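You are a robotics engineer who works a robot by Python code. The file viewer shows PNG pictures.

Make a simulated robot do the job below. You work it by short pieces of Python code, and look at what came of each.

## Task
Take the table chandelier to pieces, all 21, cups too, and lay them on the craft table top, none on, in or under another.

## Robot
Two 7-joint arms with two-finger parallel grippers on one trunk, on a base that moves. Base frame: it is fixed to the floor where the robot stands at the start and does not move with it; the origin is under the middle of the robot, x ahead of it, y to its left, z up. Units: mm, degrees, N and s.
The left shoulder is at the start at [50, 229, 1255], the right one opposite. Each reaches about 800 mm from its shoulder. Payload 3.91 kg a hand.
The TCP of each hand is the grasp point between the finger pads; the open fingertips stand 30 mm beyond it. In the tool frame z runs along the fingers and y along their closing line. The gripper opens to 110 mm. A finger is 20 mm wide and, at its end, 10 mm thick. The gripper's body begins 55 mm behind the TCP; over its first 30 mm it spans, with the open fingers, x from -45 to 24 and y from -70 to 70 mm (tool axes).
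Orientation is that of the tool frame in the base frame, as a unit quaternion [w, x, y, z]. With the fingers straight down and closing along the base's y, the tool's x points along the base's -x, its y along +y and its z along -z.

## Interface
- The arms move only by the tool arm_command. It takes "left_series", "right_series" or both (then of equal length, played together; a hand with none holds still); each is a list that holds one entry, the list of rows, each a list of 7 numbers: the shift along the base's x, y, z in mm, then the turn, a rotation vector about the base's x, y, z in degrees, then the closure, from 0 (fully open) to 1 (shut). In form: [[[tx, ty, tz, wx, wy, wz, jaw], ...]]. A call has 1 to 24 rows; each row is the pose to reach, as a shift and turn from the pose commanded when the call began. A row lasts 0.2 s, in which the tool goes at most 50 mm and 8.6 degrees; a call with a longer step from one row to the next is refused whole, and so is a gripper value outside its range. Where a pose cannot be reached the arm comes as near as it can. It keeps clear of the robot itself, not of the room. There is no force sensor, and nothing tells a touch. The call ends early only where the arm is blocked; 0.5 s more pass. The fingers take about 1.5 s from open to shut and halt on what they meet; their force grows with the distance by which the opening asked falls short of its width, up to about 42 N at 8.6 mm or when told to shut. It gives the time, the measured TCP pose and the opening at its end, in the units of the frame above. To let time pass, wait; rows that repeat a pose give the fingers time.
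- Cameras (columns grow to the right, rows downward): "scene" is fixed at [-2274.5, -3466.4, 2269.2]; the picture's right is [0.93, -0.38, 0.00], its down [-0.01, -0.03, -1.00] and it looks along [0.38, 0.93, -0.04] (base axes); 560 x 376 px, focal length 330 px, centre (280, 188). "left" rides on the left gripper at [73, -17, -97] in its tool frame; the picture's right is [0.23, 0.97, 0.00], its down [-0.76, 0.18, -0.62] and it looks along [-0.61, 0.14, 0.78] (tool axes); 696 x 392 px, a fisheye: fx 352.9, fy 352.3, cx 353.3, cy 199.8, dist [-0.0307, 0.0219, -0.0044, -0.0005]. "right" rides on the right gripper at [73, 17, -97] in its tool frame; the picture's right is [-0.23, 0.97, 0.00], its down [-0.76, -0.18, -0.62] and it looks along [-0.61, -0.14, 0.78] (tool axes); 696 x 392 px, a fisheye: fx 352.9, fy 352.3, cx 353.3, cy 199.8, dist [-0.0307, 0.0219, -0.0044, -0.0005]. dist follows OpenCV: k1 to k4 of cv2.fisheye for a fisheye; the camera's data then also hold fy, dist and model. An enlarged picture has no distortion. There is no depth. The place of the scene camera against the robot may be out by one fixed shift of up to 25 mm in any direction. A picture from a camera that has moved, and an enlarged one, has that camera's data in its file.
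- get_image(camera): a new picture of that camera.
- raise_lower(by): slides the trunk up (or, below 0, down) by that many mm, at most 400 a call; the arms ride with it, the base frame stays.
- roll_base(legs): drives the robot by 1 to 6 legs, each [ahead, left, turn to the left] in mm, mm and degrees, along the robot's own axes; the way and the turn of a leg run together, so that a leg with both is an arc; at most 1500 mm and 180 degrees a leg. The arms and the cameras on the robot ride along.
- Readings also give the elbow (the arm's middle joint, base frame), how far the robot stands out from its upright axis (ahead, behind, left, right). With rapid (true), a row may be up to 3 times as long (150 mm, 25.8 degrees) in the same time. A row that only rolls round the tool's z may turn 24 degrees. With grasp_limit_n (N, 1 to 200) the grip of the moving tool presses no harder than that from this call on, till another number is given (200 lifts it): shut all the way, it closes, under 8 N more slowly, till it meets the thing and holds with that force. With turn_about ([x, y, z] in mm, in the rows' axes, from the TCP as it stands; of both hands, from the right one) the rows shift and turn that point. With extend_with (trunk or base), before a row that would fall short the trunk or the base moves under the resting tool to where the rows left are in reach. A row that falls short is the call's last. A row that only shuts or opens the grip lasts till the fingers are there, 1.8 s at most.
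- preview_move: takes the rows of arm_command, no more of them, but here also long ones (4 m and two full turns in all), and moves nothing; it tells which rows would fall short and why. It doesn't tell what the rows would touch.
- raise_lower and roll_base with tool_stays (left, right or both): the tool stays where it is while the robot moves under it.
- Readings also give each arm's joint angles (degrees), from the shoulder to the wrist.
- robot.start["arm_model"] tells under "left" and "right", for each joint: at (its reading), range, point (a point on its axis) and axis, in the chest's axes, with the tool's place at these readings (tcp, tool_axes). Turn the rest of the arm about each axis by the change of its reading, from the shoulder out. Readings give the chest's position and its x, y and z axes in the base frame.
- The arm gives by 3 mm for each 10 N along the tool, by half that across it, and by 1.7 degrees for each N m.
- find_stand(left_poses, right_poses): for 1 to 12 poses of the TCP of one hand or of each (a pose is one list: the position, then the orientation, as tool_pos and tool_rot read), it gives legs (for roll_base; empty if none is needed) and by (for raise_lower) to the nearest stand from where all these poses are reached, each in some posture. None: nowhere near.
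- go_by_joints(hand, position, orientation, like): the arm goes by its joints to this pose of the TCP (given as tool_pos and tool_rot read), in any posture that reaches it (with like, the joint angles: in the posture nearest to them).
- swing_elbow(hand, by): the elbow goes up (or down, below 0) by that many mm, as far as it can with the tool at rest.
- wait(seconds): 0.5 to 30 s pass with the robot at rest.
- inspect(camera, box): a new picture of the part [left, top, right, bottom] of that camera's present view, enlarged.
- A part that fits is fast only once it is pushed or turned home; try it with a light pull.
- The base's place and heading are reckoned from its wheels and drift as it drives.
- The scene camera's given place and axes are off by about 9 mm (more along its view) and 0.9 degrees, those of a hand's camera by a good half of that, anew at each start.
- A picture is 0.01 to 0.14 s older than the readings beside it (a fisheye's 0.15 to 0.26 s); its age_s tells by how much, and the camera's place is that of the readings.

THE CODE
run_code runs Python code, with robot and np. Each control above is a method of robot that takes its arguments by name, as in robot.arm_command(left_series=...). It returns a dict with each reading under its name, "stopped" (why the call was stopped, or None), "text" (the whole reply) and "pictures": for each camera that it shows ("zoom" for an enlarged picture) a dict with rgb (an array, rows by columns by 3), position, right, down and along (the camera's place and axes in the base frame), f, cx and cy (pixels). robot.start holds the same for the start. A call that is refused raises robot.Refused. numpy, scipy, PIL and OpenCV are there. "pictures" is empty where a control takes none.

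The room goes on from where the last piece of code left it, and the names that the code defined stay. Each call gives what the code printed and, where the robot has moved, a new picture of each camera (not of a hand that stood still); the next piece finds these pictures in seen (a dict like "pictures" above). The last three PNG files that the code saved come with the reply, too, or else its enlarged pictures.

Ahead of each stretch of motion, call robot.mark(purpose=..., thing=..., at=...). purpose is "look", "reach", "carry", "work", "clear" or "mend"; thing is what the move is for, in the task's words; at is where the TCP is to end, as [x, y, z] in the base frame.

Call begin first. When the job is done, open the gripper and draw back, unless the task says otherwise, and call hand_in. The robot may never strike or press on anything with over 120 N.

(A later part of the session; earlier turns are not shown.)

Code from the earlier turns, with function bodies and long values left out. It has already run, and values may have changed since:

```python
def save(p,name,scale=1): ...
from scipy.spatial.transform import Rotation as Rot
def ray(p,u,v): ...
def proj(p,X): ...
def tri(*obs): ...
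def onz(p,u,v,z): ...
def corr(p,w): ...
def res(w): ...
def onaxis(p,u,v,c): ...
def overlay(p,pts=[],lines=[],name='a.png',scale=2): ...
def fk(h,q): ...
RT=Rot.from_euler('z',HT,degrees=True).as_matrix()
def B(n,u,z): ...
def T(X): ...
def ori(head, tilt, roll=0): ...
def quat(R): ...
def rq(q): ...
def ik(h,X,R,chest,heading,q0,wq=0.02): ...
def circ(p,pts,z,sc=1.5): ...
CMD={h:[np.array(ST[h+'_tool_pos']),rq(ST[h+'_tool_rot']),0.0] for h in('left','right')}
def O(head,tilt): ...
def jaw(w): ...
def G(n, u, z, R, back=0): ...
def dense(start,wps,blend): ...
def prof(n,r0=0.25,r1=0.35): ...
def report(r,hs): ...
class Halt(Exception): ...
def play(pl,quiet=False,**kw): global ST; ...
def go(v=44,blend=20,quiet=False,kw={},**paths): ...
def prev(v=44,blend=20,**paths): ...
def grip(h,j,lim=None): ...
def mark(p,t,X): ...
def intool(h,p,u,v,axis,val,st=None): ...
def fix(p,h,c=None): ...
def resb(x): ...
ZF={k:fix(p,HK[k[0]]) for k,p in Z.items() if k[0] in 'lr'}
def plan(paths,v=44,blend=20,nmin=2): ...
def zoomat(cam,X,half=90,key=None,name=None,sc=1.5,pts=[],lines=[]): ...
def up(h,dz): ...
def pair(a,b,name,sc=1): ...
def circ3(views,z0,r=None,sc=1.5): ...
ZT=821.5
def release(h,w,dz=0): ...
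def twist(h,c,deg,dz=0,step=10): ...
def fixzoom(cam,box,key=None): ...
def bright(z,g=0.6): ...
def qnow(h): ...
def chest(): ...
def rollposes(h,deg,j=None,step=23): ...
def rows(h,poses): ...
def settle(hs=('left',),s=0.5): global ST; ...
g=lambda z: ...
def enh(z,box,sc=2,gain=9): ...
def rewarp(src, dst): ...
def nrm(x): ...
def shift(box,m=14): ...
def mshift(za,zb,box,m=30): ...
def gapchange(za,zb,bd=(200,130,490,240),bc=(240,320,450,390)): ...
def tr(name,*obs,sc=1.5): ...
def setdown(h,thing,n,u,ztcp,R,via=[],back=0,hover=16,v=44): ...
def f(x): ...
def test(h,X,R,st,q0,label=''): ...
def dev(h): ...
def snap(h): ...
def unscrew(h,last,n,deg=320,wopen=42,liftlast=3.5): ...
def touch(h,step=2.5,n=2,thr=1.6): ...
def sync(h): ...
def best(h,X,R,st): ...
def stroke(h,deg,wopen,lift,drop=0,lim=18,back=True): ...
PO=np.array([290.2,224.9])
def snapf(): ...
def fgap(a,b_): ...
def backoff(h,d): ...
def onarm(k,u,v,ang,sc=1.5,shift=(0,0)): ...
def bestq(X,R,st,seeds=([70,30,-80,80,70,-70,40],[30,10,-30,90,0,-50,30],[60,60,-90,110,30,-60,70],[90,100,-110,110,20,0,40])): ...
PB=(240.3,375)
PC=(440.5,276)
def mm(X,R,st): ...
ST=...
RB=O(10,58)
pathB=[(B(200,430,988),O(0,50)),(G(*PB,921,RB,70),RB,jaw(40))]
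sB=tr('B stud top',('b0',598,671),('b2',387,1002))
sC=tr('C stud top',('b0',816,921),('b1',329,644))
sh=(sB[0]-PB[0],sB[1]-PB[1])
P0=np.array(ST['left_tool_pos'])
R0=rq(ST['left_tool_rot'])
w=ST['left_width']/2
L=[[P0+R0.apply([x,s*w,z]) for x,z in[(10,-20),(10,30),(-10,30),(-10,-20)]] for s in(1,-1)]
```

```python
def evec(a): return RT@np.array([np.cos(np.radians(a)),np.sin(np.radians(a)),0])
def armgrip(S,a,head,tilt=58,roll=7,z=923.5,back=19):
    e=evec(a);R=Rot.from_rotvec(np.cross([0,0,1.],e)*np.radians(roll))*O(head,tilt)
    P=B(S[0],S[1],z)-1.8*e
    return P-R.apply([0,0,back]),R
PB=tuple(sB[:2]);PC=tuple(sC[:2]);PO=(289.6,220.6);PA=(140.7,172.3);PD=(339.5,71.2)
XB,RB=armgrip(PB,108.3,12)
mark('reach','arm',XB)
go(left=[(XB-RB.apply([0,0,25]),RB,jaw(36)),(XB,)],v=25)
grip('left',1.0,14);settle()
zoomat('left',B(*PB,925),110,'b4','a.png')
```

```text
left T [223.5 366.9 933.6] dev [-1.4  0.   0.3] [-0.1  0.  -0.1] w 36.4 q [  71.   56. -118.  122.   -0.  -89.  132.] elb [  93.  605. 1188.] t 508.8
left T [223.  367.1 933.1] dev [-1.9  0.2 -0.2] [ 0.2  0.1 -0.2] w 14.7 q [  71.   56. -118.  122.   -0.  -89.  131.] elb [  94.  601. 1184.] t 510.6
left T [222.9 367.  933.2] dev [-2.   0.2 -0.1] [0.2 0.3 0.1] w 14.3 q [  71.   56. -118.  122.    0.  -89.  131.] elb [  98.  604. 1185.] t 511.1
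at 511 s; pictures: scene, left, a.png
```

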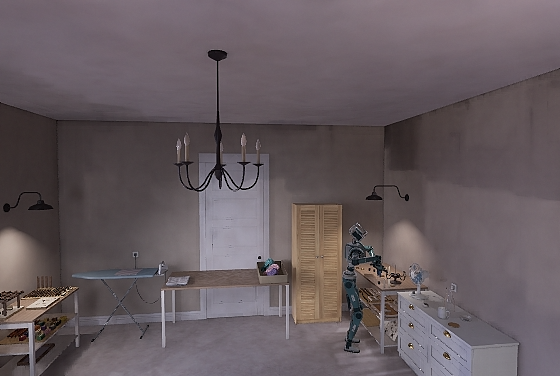

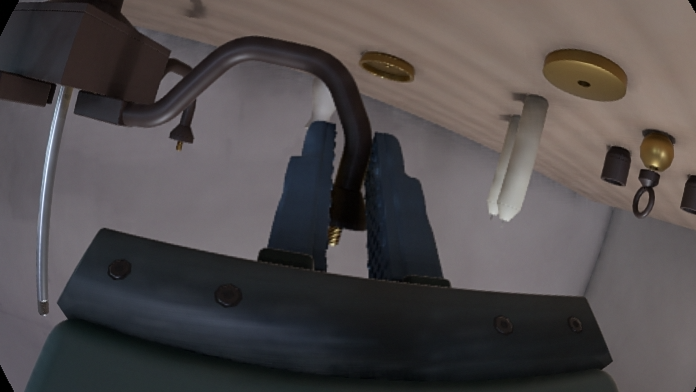

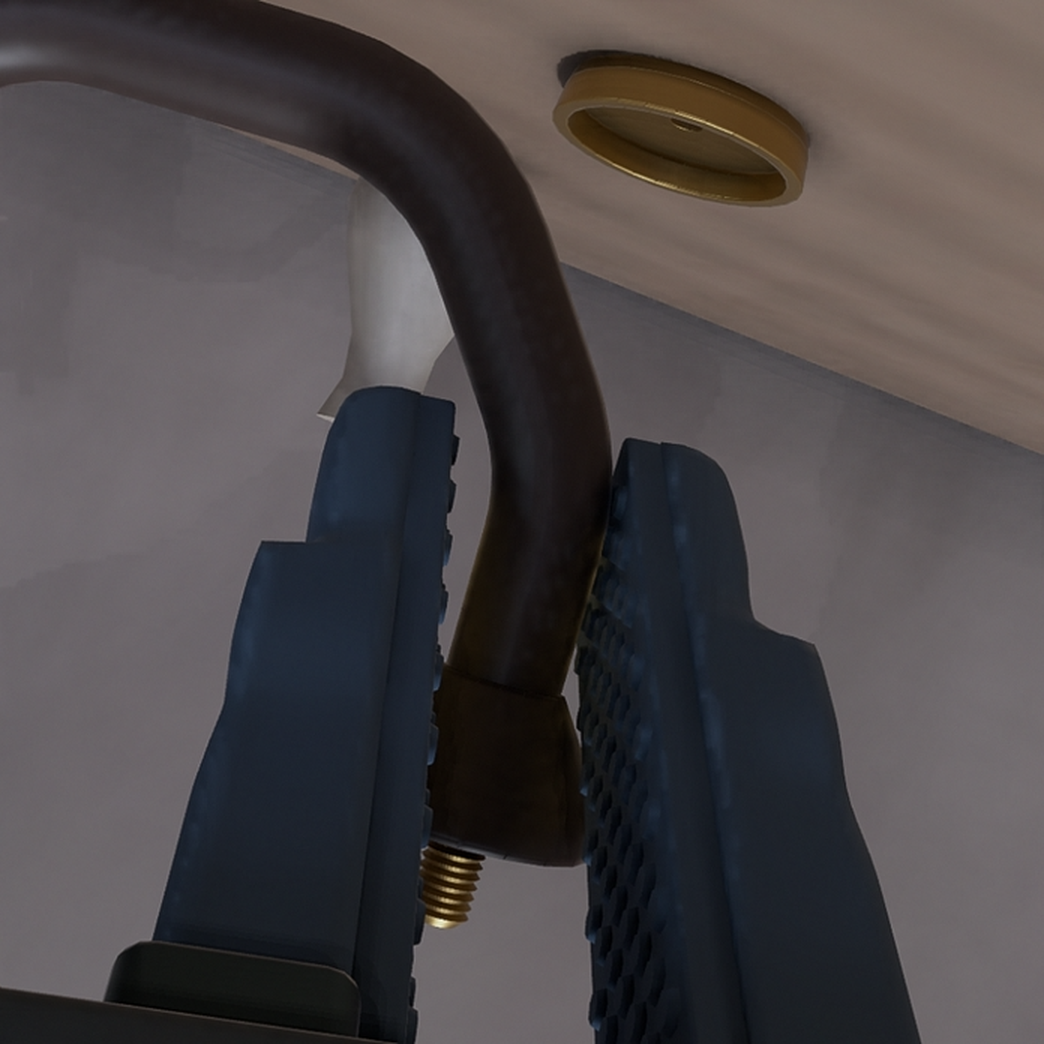

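```python
mark('work','arm',up('left',40))
go(left=[(up('left',12),)],v=7);settle()
zoomat('left',B(PB[0]+25,PB[1]-75,925),170,'b5','a.png')
```

```text
left T [225.9 367.6 945.9] dev [1.  0.7 0.6] [0.2 0.2 0.1] w 14.3 q [  72.   57. -117.  124.    1.  -90.  130.] elb [  92.  604. 1188.] t 512.1
left T [225.9 367.7 945.7] dev [0.9 0.8 0.4] [0.1 0.2 0.1] w 14.2 q [  72.   57. -117.  124.    1.  -90.  130.] elb [  92.  604. 1188.] t 512.6
at 513 s; pictures: scene, left, a.png
```

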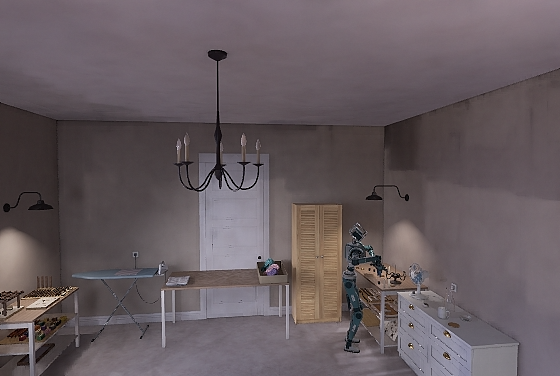

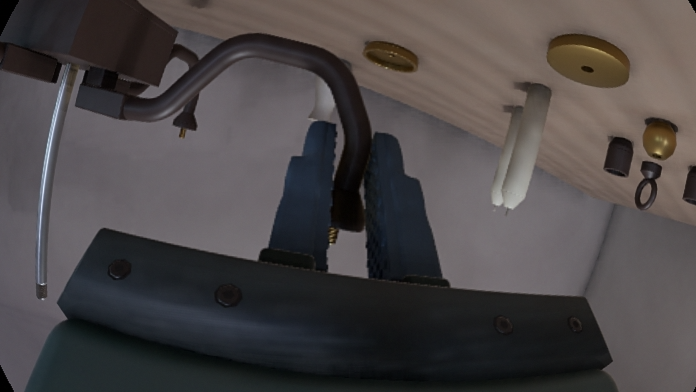

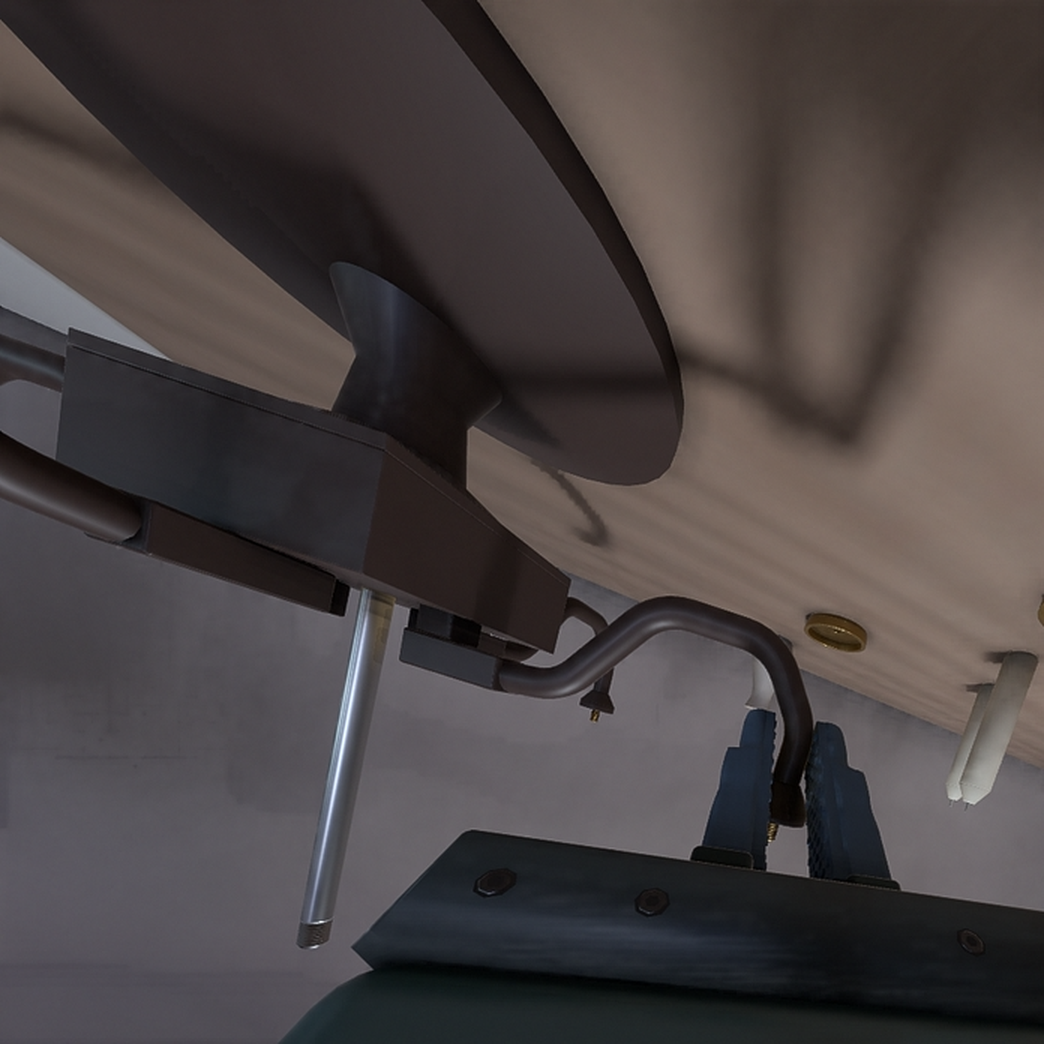

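```python
go(left=[(up('left',30),)],v=14,kw=dict(grasp_limit_n=22))
grip('left',1.0,36);settle()
zoomat('left',B(PB[0]+25,PB[1]-65,955),170,'b6','a.png')
```

```text
left T [225.2 366.5 967.9] dev [ 0.3 -0.3 -7.4] [ 1.4  1.5 -0.1] w 14.7 q [  76.   58. -116.  127.    5.  -91.  126.] elb [  93.  613. 1205.] t 513.7
left T [224.9 366.2 968.1] dev [-0.  -0.6 -7.2] [ 1.9  1.7 -0.3] w 14.2 q [  76.   58. -116.  127.    5.  -91.  126.] elb [  93.  611. 1202.] t 514.4
left T [225.2 366.5 968. ] dev [ 0.2 -0.4 -7.3] [ 2.   1.7 -0.3] w 14.0 q [  76.   58. -116.  127.    5.  -91.  126.] elb [  93.  611. 1202.] t 514.9
at 515 s; pictures: scene, left, a.png
```

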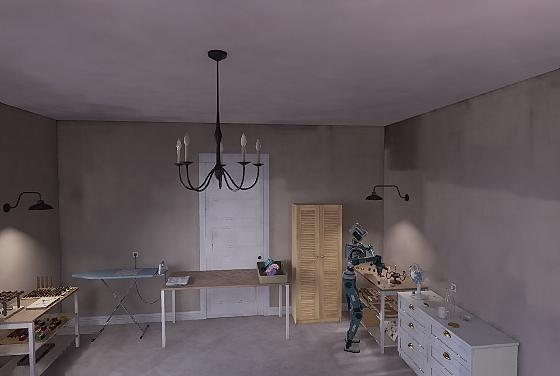

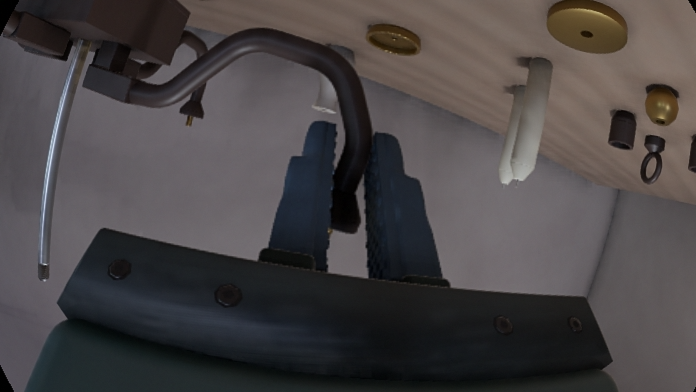

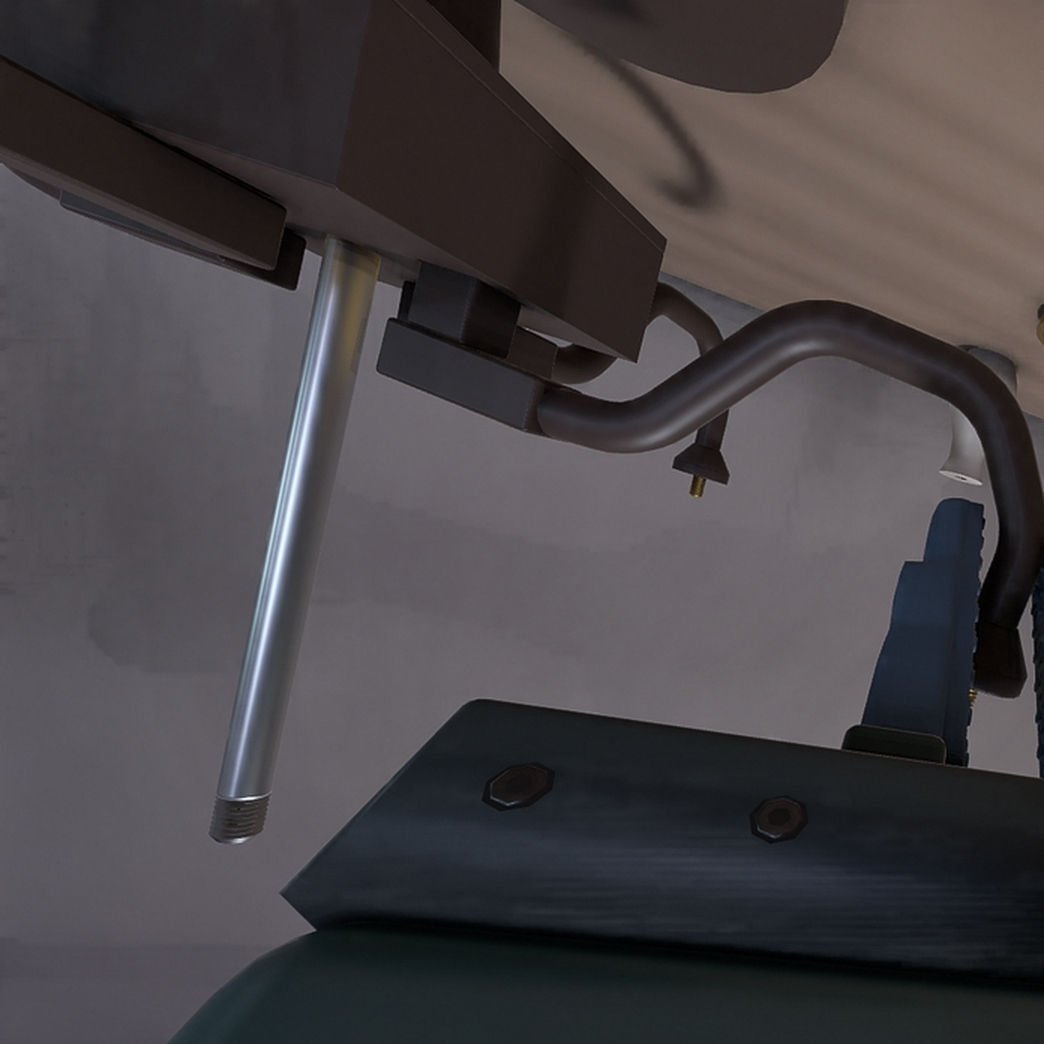

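```python
pp=[B(*PC,958.5),B(*PO,1060),B(*PO,925),B(*PA,958.5),B(*PD,958.5)]
hub=[]
for z in (902,924):
    hub.append([B(*PO,z)+evec(18.5+45+90*k)*37.5*2**.5 for k in range(5)])
overlay(ZF['b6'],pts=pp,lines=hub,name='a.png',scale=1.5)
overlay(ZF['b5'],pts=pp,lines=hub,name='b.png',scale=1.5)
z=robot.inspect(camera='scene',box=[380,255,412,287])['pictures']['zoom'];save(z,'c.png',2)
```

```text
at 515 s; pictures: a.png, b.png, c.png
```

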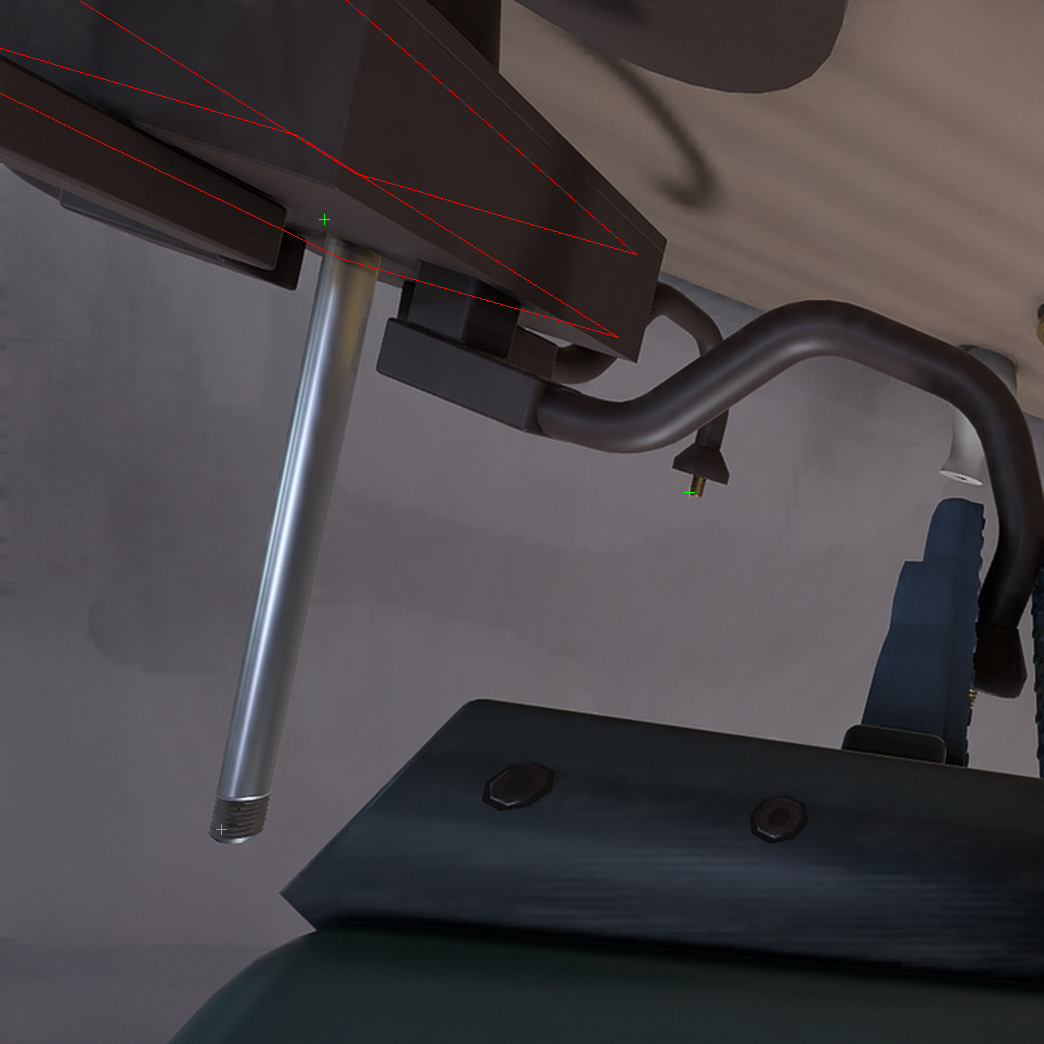

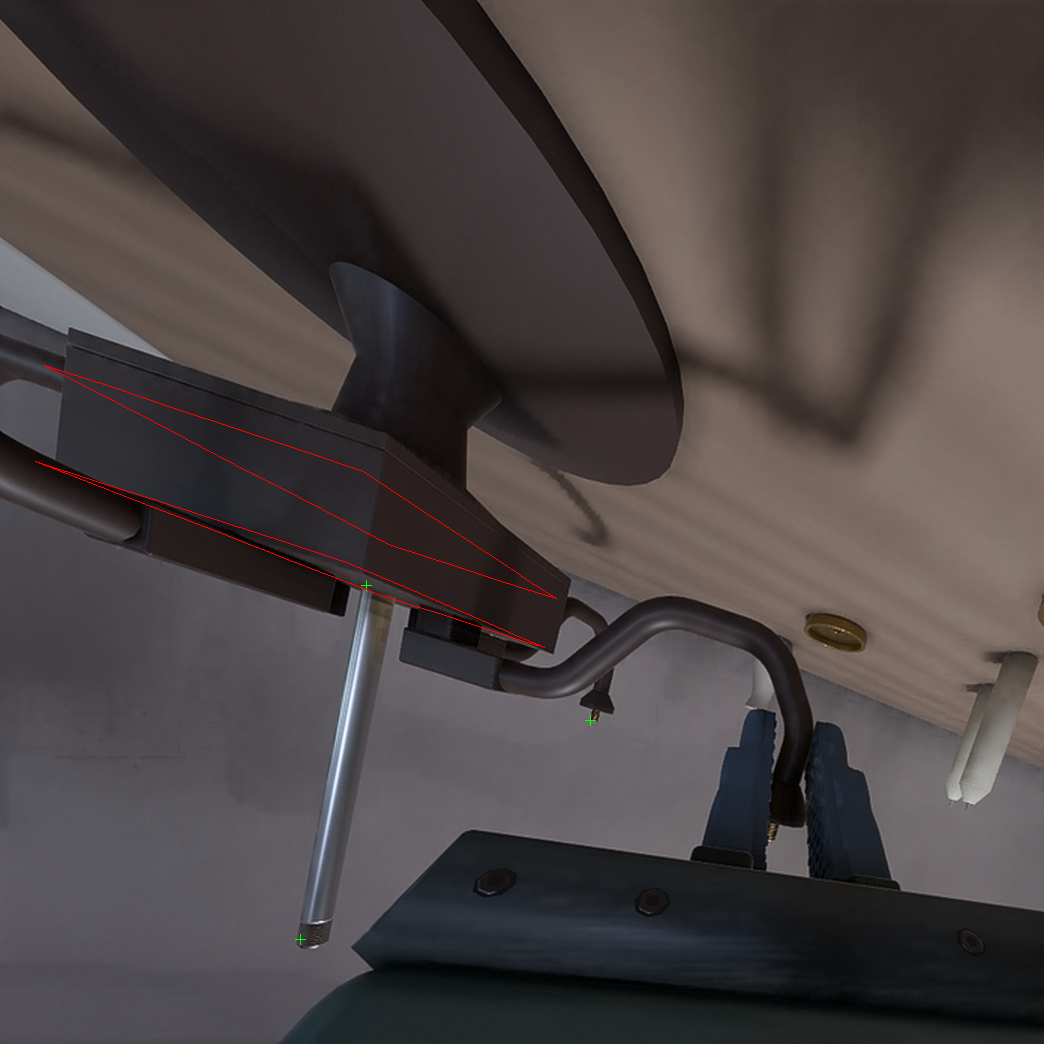

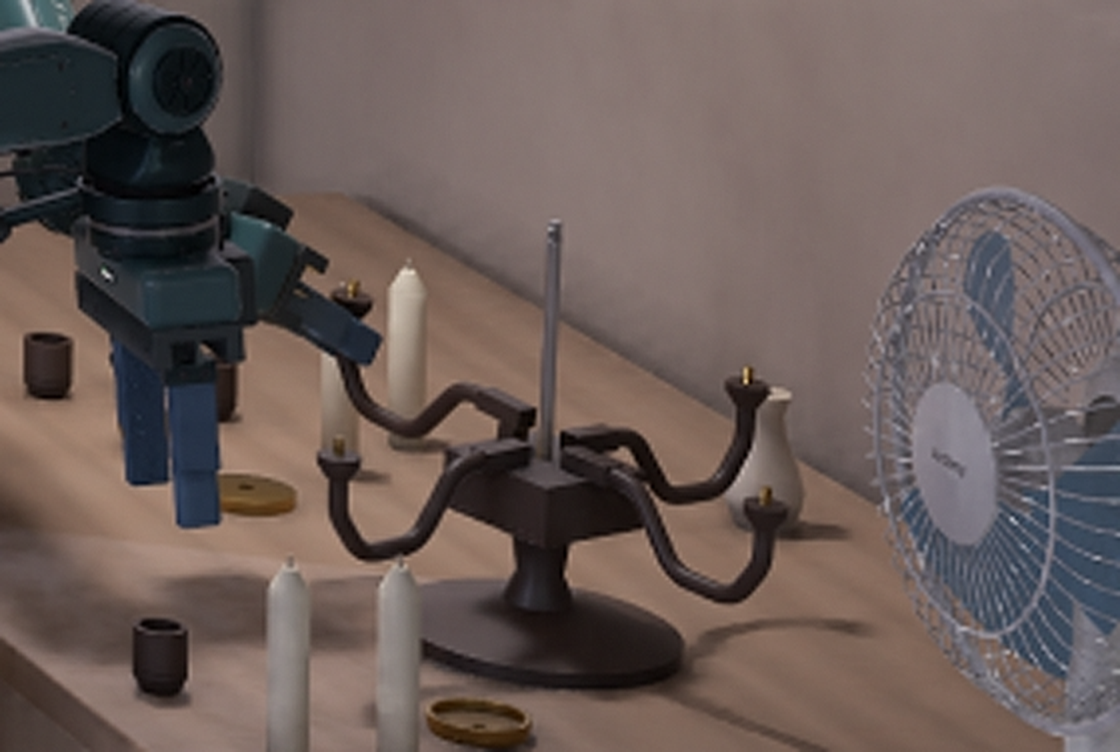

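```python
PO=(290.3,221.5)
aB=np.degrees(np.arctan2(PB[1]-PO[1],PB[0]-PO[0]));print(aB,np.hypot(PB[1]-PO[1],PB[0]-PO[0]))
for k,d in {'b6':dict(tube0=(541,410),ubot=(825,300),ubot2=(950,340),uin=(815,357),sb=(625,452),rod=(352,245),rodtop=(232,838)),
            'b5':dict(tube0=(499,675),ubot=(680,597),ubot2=(760,622),sb=(550,699),rod=(376,592),rodtop=(312,945)),
            'b1':dict(tube0=(147,470),ubot=(515,229),ubot2=(690,255),sb=(235,508))}.items():
    print(k,{n:onarm(k,*p,aB) for n,p in d.items()})
# near face of the square bar (6.5 mm toward the camera)
m=RT.T@np.cross(evec(aB),[0,0,1]);print(m)
for k,d in {'b6':dict(a=(376,372),b=(523,431),c=(388,319),d=(533,376),t1=(408,322),t2=(420,262),t3=(461,342),t4=(473,283)),'b5':dict(a=(400,661),b=(495,689),c=(405,628),d=(499,657))}.items():
    print(k,{n:onarm(k,*p,aB,shift=(-6.5*m[0],-6.5*m[1])) for n,p in d.items()})
```

```text
108.44981199035648 157.31855946392372
b6 {'tube0': (49.1, 950.5), 'ubot': (102.1, 912.3), 'ubot2': (129.7, 913.0), 'uin': (102.8, 924.1), 'sb': (68.2, 954.3), 'rod': (4.6, 928.2), 'rodtop': (0.9, 1062.0)}
b5 {'tube0': (48.7, 940.7), 'ubot': (103.3, 895.3), 'ubot2': (132.6, 894.8), 'sb': (68.0, 943.4), 'rod': (1.8, 926.0), 'rodtop': (2.7, 1061.8)}
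b1 {'tube0': (47.7, 932.5), 'ubot': (100.9, 885.8), 'ubot2': (128.6, 884.8), 'sb': (62.7, 935.8)}
[0.9 0.3 0. ]
b6 {'a': (20.7, 952.5), 'b': (51.5, 956.0), 'c': (21.2, 941.7), 'd': (51.3, 944.8), 't1': (25.1, 941.2), 't2': (25.3, 929.2), 't3': (36.1, 942.2), 't4': (36.2, 930.3)}
b5 {'a': (20.9, 946.1), 'b': (53.5, 945.5), 'c': (20.4, 934.9), 'd': (52.5, 934.6)}
at 515 s; pictures: none, as the robot has not moved
```

```python
def rollabout(h,a,r,z,deg,dz=0):
    e=evec(a);c=B(*PO,z)+r*e;Rr=Rot.from_rotvec(np.cross([0,0,1.],e)*np.radians(deg))
    return (c+Rr.apply(CMD[h][0]-c)+[0,0,dz],Rr*CMD[h][1])
w=rollabout('left',aB,80,945,8)
print(T(w[0]))
mark('work','arm',w[0])
go(left=[w],v=12);settle()
zoomat('left',B(PB[0]+25,PB[1]-65,950),170,'b7','a.png')
```

```text
[223.8 370.1 964.1]
left T [225.6 371.  959.1] dev [ 1.7  0.9 -5. ] [ 1.7  0.7 -0. ] w 14.7 q [  72.   61. -116.  126.   -3.  -87.  134.] elb [  80.  624. 1194.] t 516.2
left T [225.5 370.9 959.4] dev [ 1.7  0.8 -4.7] [1.6 0.7 0.2] w 14.8 q [  72.   61. -116.  126.   -3.  -87.  134.] elb [  82.  623. 1198.] t 516.7
at 517 s; pictures: scene, left, a.png
```

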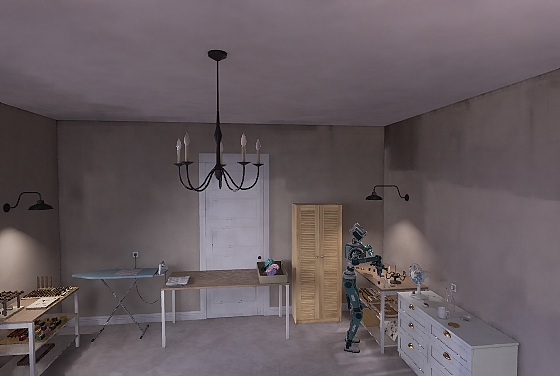

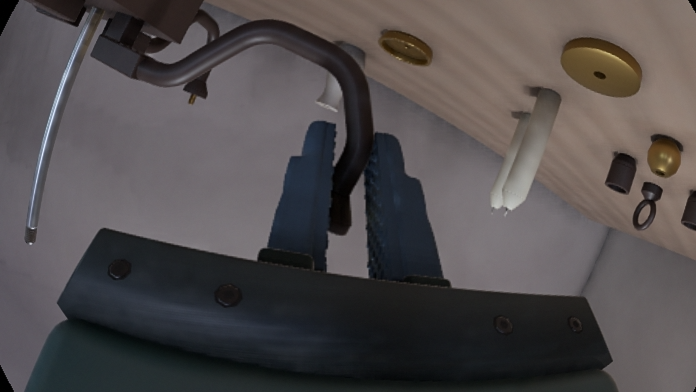

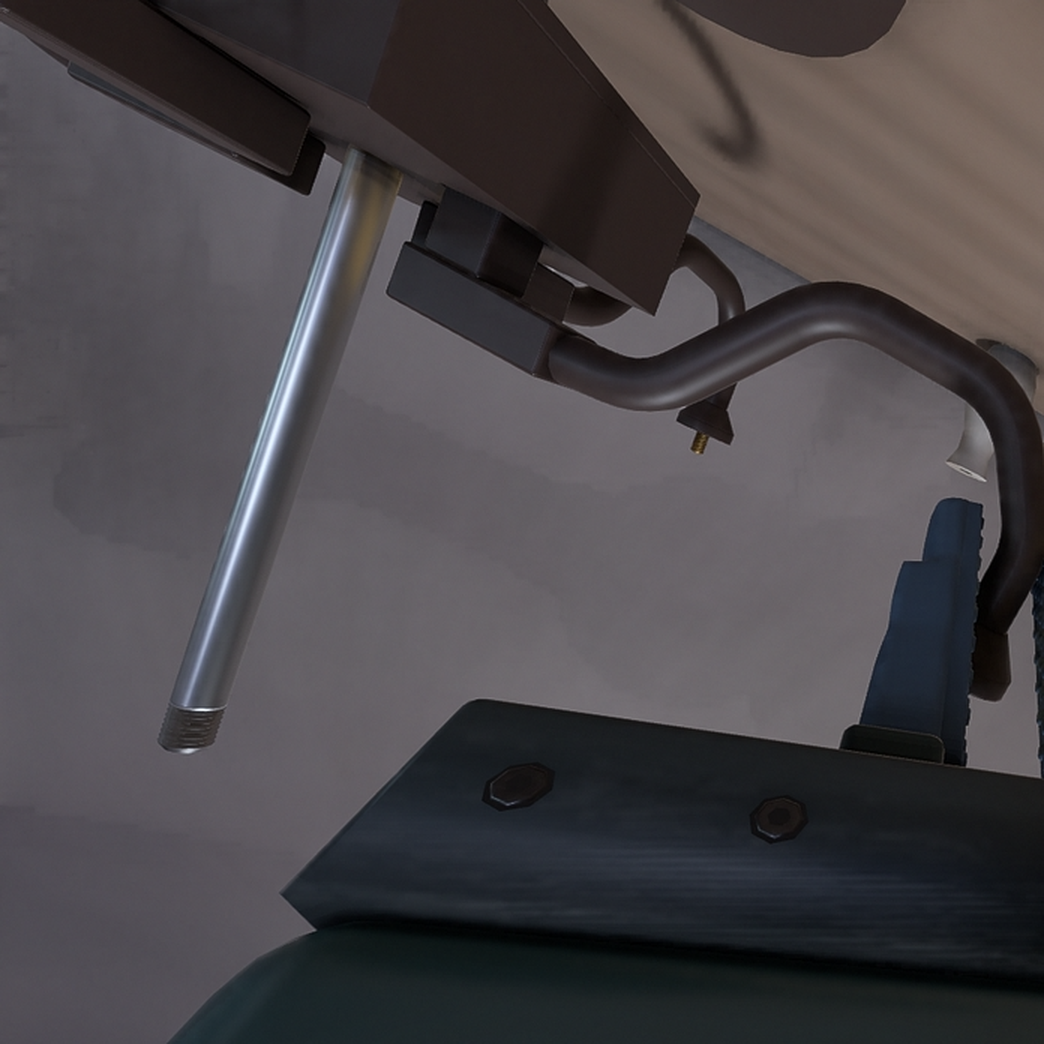

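```python
for k,d in {'b7':dict(tube0=(553,355),ubot=(840,282),sb=(640,410))}.items():
    print(k,{n:onarm(k,*p,aB) for n,p in d.items()})
for k,d in {'b7':dict(a=(387,297),b=(533,377),c=(405,241),d=(553,322),t1=(425,249),t2=(445,188),t3=(477,277),t4=(497,212))}.items():
    print(k,{n:onarm(k,*p,aB,shift=(-6.5*m[0],-6.5*m[1])) for n,p in d.items()})
zoomat('left',B(*PO,932)+32*evec(aB),50,'b8','a.png')
zoomat('right',B(*PO,935),35,'r8','b.png')
z=robot.inspect(camera='scene',box=[388,266,402,280])['pictures']['zoom'];save(z,'c.png',2)
```

```text
b7 {'tube0': (51.9, 947.9), 'ubot': (101.5, 909.5), 'sb': (72.5, 951.0)}
b7 {'a': (23.4, 951.0), 'b': (54.7, 953.7), 'c': (23.4, 939.5), 'd': (54.9, 942.0), 't1': (27.4, 939.3), 't2': (27.4, 927.0), 't3': (38.4, 940.1), 't4': (38.0, 927.0)}
at 517 s; pictures: a.png, b.png, c.png
```

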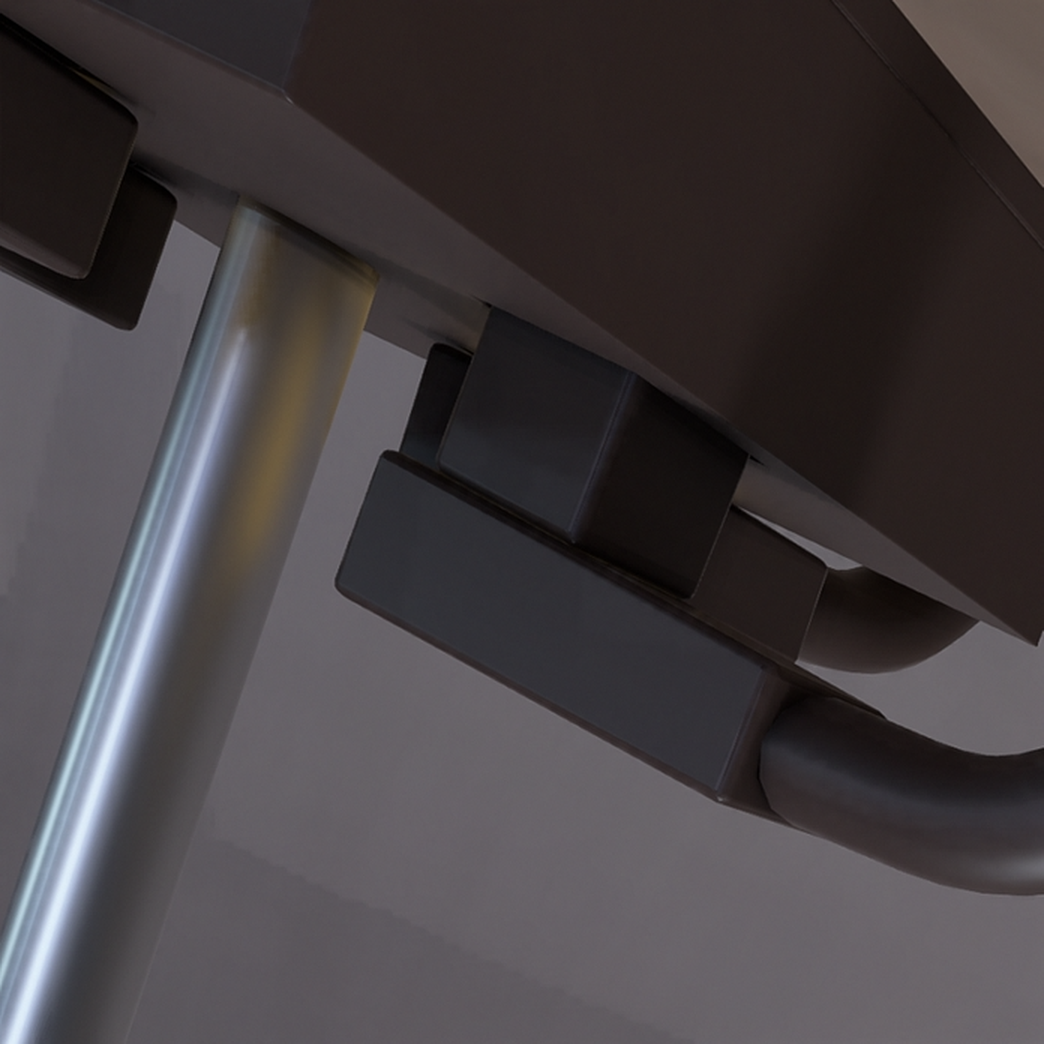

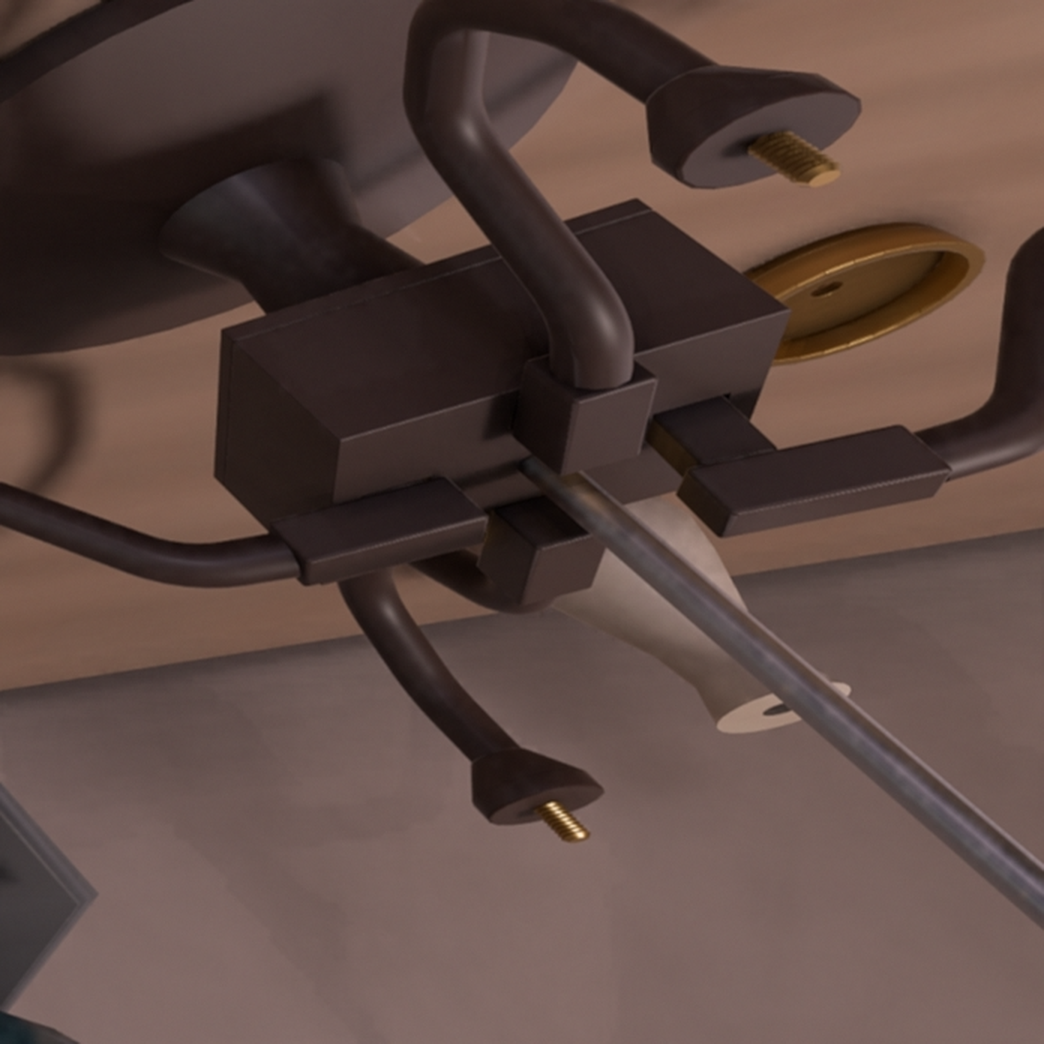

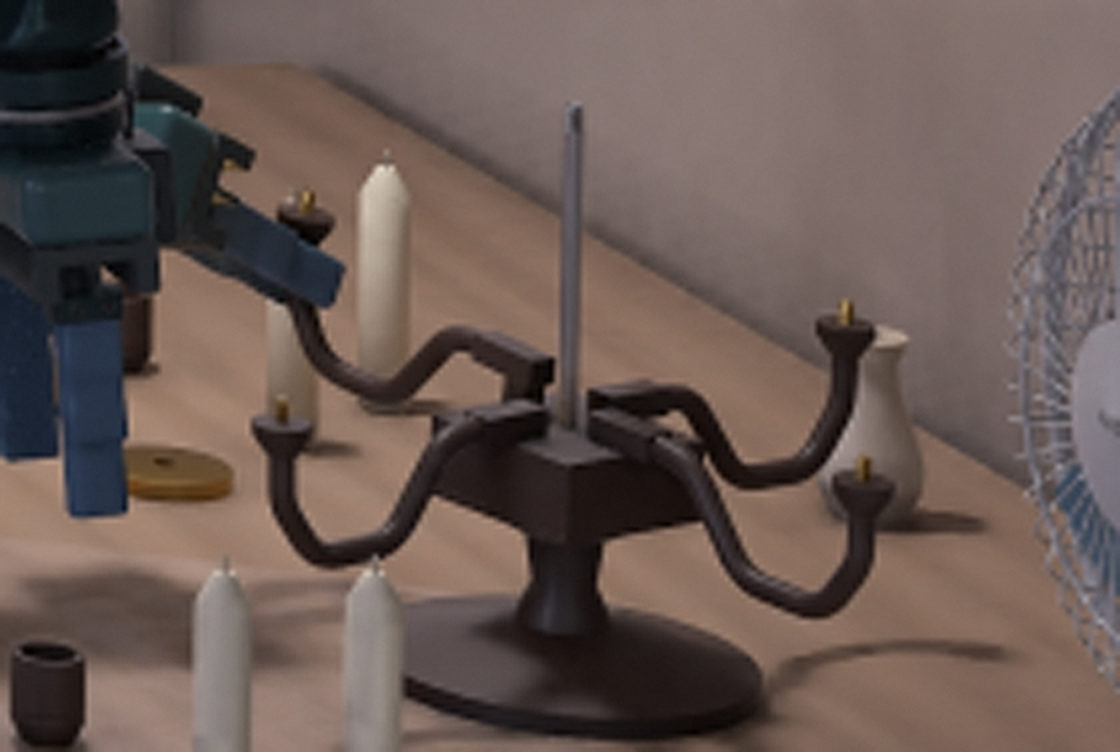

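```python
def onpl(k,u,v,off):
    return onarm(k,u,v,aB,shift=(-off*m[0],-off*m[1]))
for off in (6.5,):
  print({n:onpl('b8',*p,off) for n,p in dict(a=(335,587),b=(718,800),c=(385,451),d=(772,668),t1=(438,467),t2=(492,308),t3=(574,540),t4=(634,372)).items()})
print('far',{n:onpl('b8',*p,-6.5) for n,p in dict(t5=(693,598),t6=(749,455),e=(885,716)).items()})
print('rod',{n:onpl('b8',*p,0) for n,p in dict(l1=(240,200),r1=(378,270),l2=(0,935),r2=(130,1040)).items()})
print('hub',[onpl('b8',288,98,37.5),onpl('b8',1040,645,-37.5)])
# two-camera check of the bar's corners
for nm,o in dict(bar_in_top=(('b8',335,587),('r8',729,517)),bar_out_top=(('b8',718,800),('r8',952,468)),bar_out_bot=(('b8',772,668),('r8',903,426)),bar_in_bot=(('b8',385,451),('r8',690,470))).items(): tr(nm,*o)
```

```text
{'a': (23.0, 950.4), 'b': (54.5, 953.3), 'c': (23.4, 939.6), 'd': (55.0, 942.4), 't1': (27.4, 939.0), 't2': (27.5, 926.7), 't3': (38.3, 939.8), 't4': (38.6, 926.6)}
far {'t5': (36.8, 939.0), 't6': (37.3, 926.5), 'e': (54.6, 941.4)}
rod {'l1': (0.8, 926.1), 'r1': (12.0, 926.5), 'l2': (-0.1, 987.2), 'r2': (11.9, 991.0)}
hub [(44.9, 926.6), (44.2, 926.4)]
bar_in_top T [281.2 239.1 950.6] [0.2, 0.2]
bar_out_top T [269.9 270.  953.3] [0.0, 0.0]
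bar_out_bot T [269.5 270.7 942.5] [0.2, 0.2]
bar_in_bot T [279.3 240.4 939.6] [0.2, 0.2]
at 517 s; pictures: none, as the robot has not moved
```

```python
w=rollabout('left',aB,156,950,-2,dz=-10)
mark('mend','arm',w[0])
go(left=[w],v=6);settle()
zoomat('left',B(PB[0]+25,PB[1]-65,945),170,'b9','a.png')
```

```text
left T [224.3 373.5 952.9] dev [ 0.3  3.8 -1.4] [ 0.6 -0.2  0.2] w 13.4 q [  71.   60. -116.  125.   -3.  -88.  134.] elb [  82.  620. 1193.] t 517.7
left T [224.3 373.5 952.7] dev [ 0.3  3.8 -1.6] [ 0.6 -0.2  0.2] w 13.4 q [  71.   60. -116.  125.   -3.  -88.  134.] elb [  82.  620. 1193.] t 518.2
at 518 s; pictures: scene, left, a.png
```

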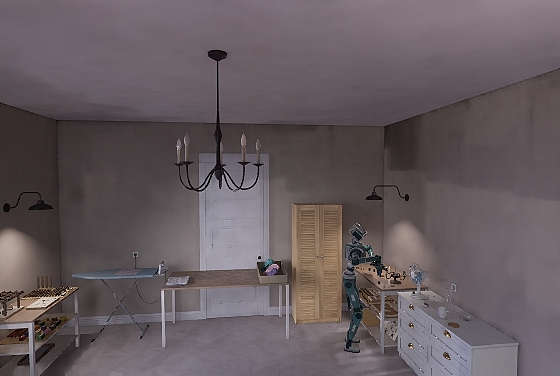

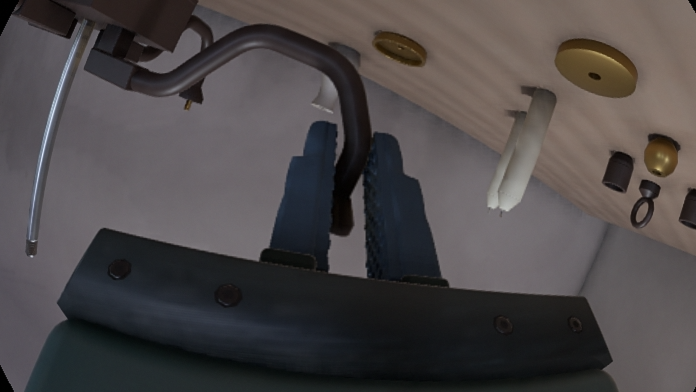

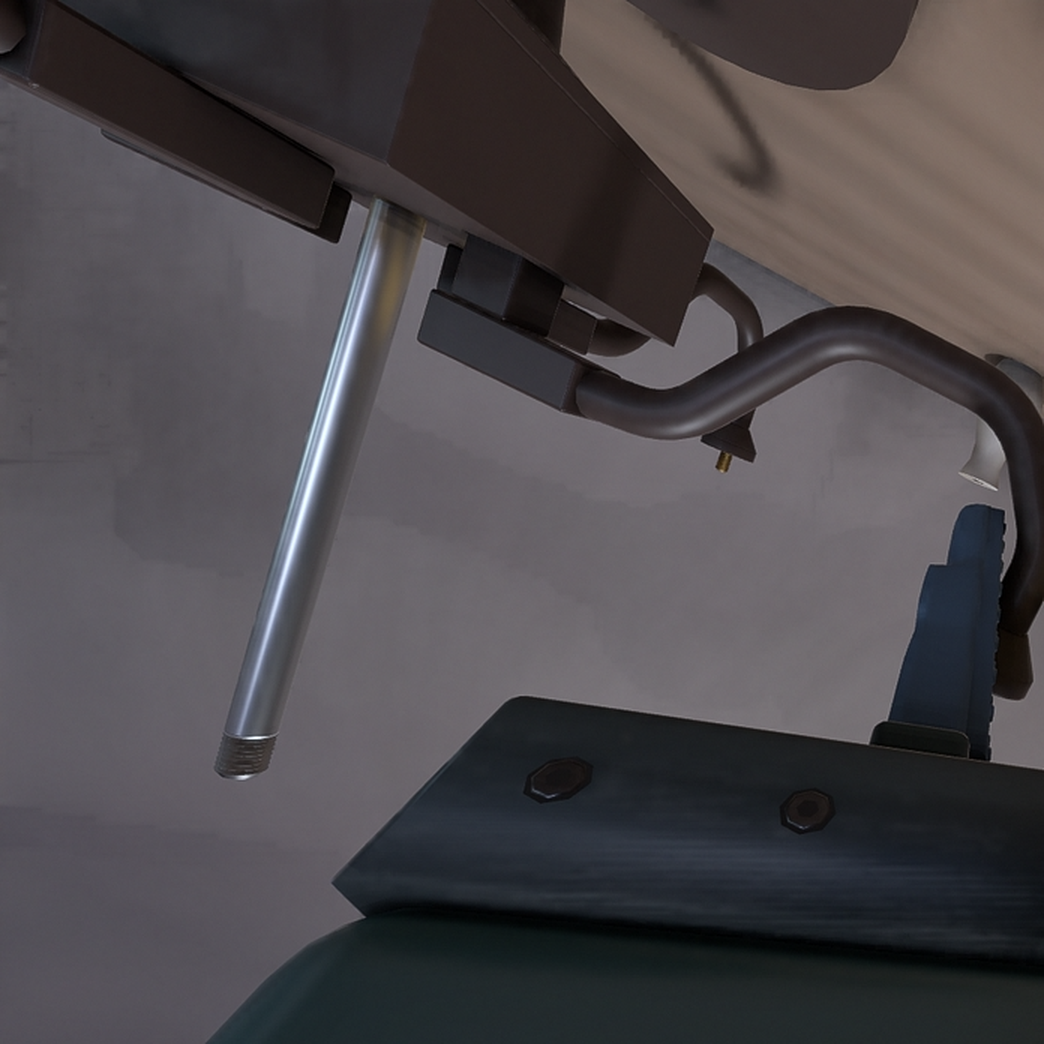

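```python
print({n:onpl('b9',*p,6.5) for n,p in dict(a=(417,340),b=(563,411),c=(433,289),d=(580,359),t1=(451,295),t2=(468,236),t3=(503,320),t4=(521,256)).items()})
print('rod',onpl('b9',398,212,0),onpl('b9',240,772,0))
tr('C stud',('b9',722,471),('r8',579,836))
tr('C stud old',('b0',816,921),('b1',329,644))
for k,uv in dict(b1=(329,644),b5=(595,720),b6=(696,495),b7=(697,453),b9=(722,471)).items():
    print(k,np.array(uv)-proj(ZF[k],B(*sC))[0]*1.5, ZF[k]['f']*1.5)
zoomat('right',B(*PO,930)+30*evec(aB),14,'r9','b.png')
zoomat('right',B(*PO,880),60,'r10','c.png',pts=[B(*PO,1061),B(*sC),B(*PA,958.5),B(*PD,958.5)],lines=[[B(*PO,ZT+4)+79*evec(a) for a in range(0,361,15)]])
zoomat('left',B(*PO,932)+32*evec(aB),50,'b10','a.png')
```

```text
{'a': (26.8, 951.2), 'b': (59.1, 952.9), 'c': (27.0, 940.2), 'd': (59.1, 941.4), 't1': (30.7, 939.9), 't2': (30.6, 927.5), 't3': (42.0, 940.3), 't4': (41.7, 926.9)}
rod (9.0, 927.9) (9.2, 1062.6)
C stud T [441.4 277.8 958.7] [1.0, 1.0]
C stud old T [439.3 271.7 958.6] [0.9, 0.9]
b1 [-1.4  2.5] 1098.0
b5 [ 4.9 -0.5] 369.9
b6 [6.7 2.7] 613.3499999999999
b7 [7.9 4.5] 613.3499999999999
b9 [14.2  7.9] 586.5
at 518 s; pictures: b.png, c.png, a.png
```

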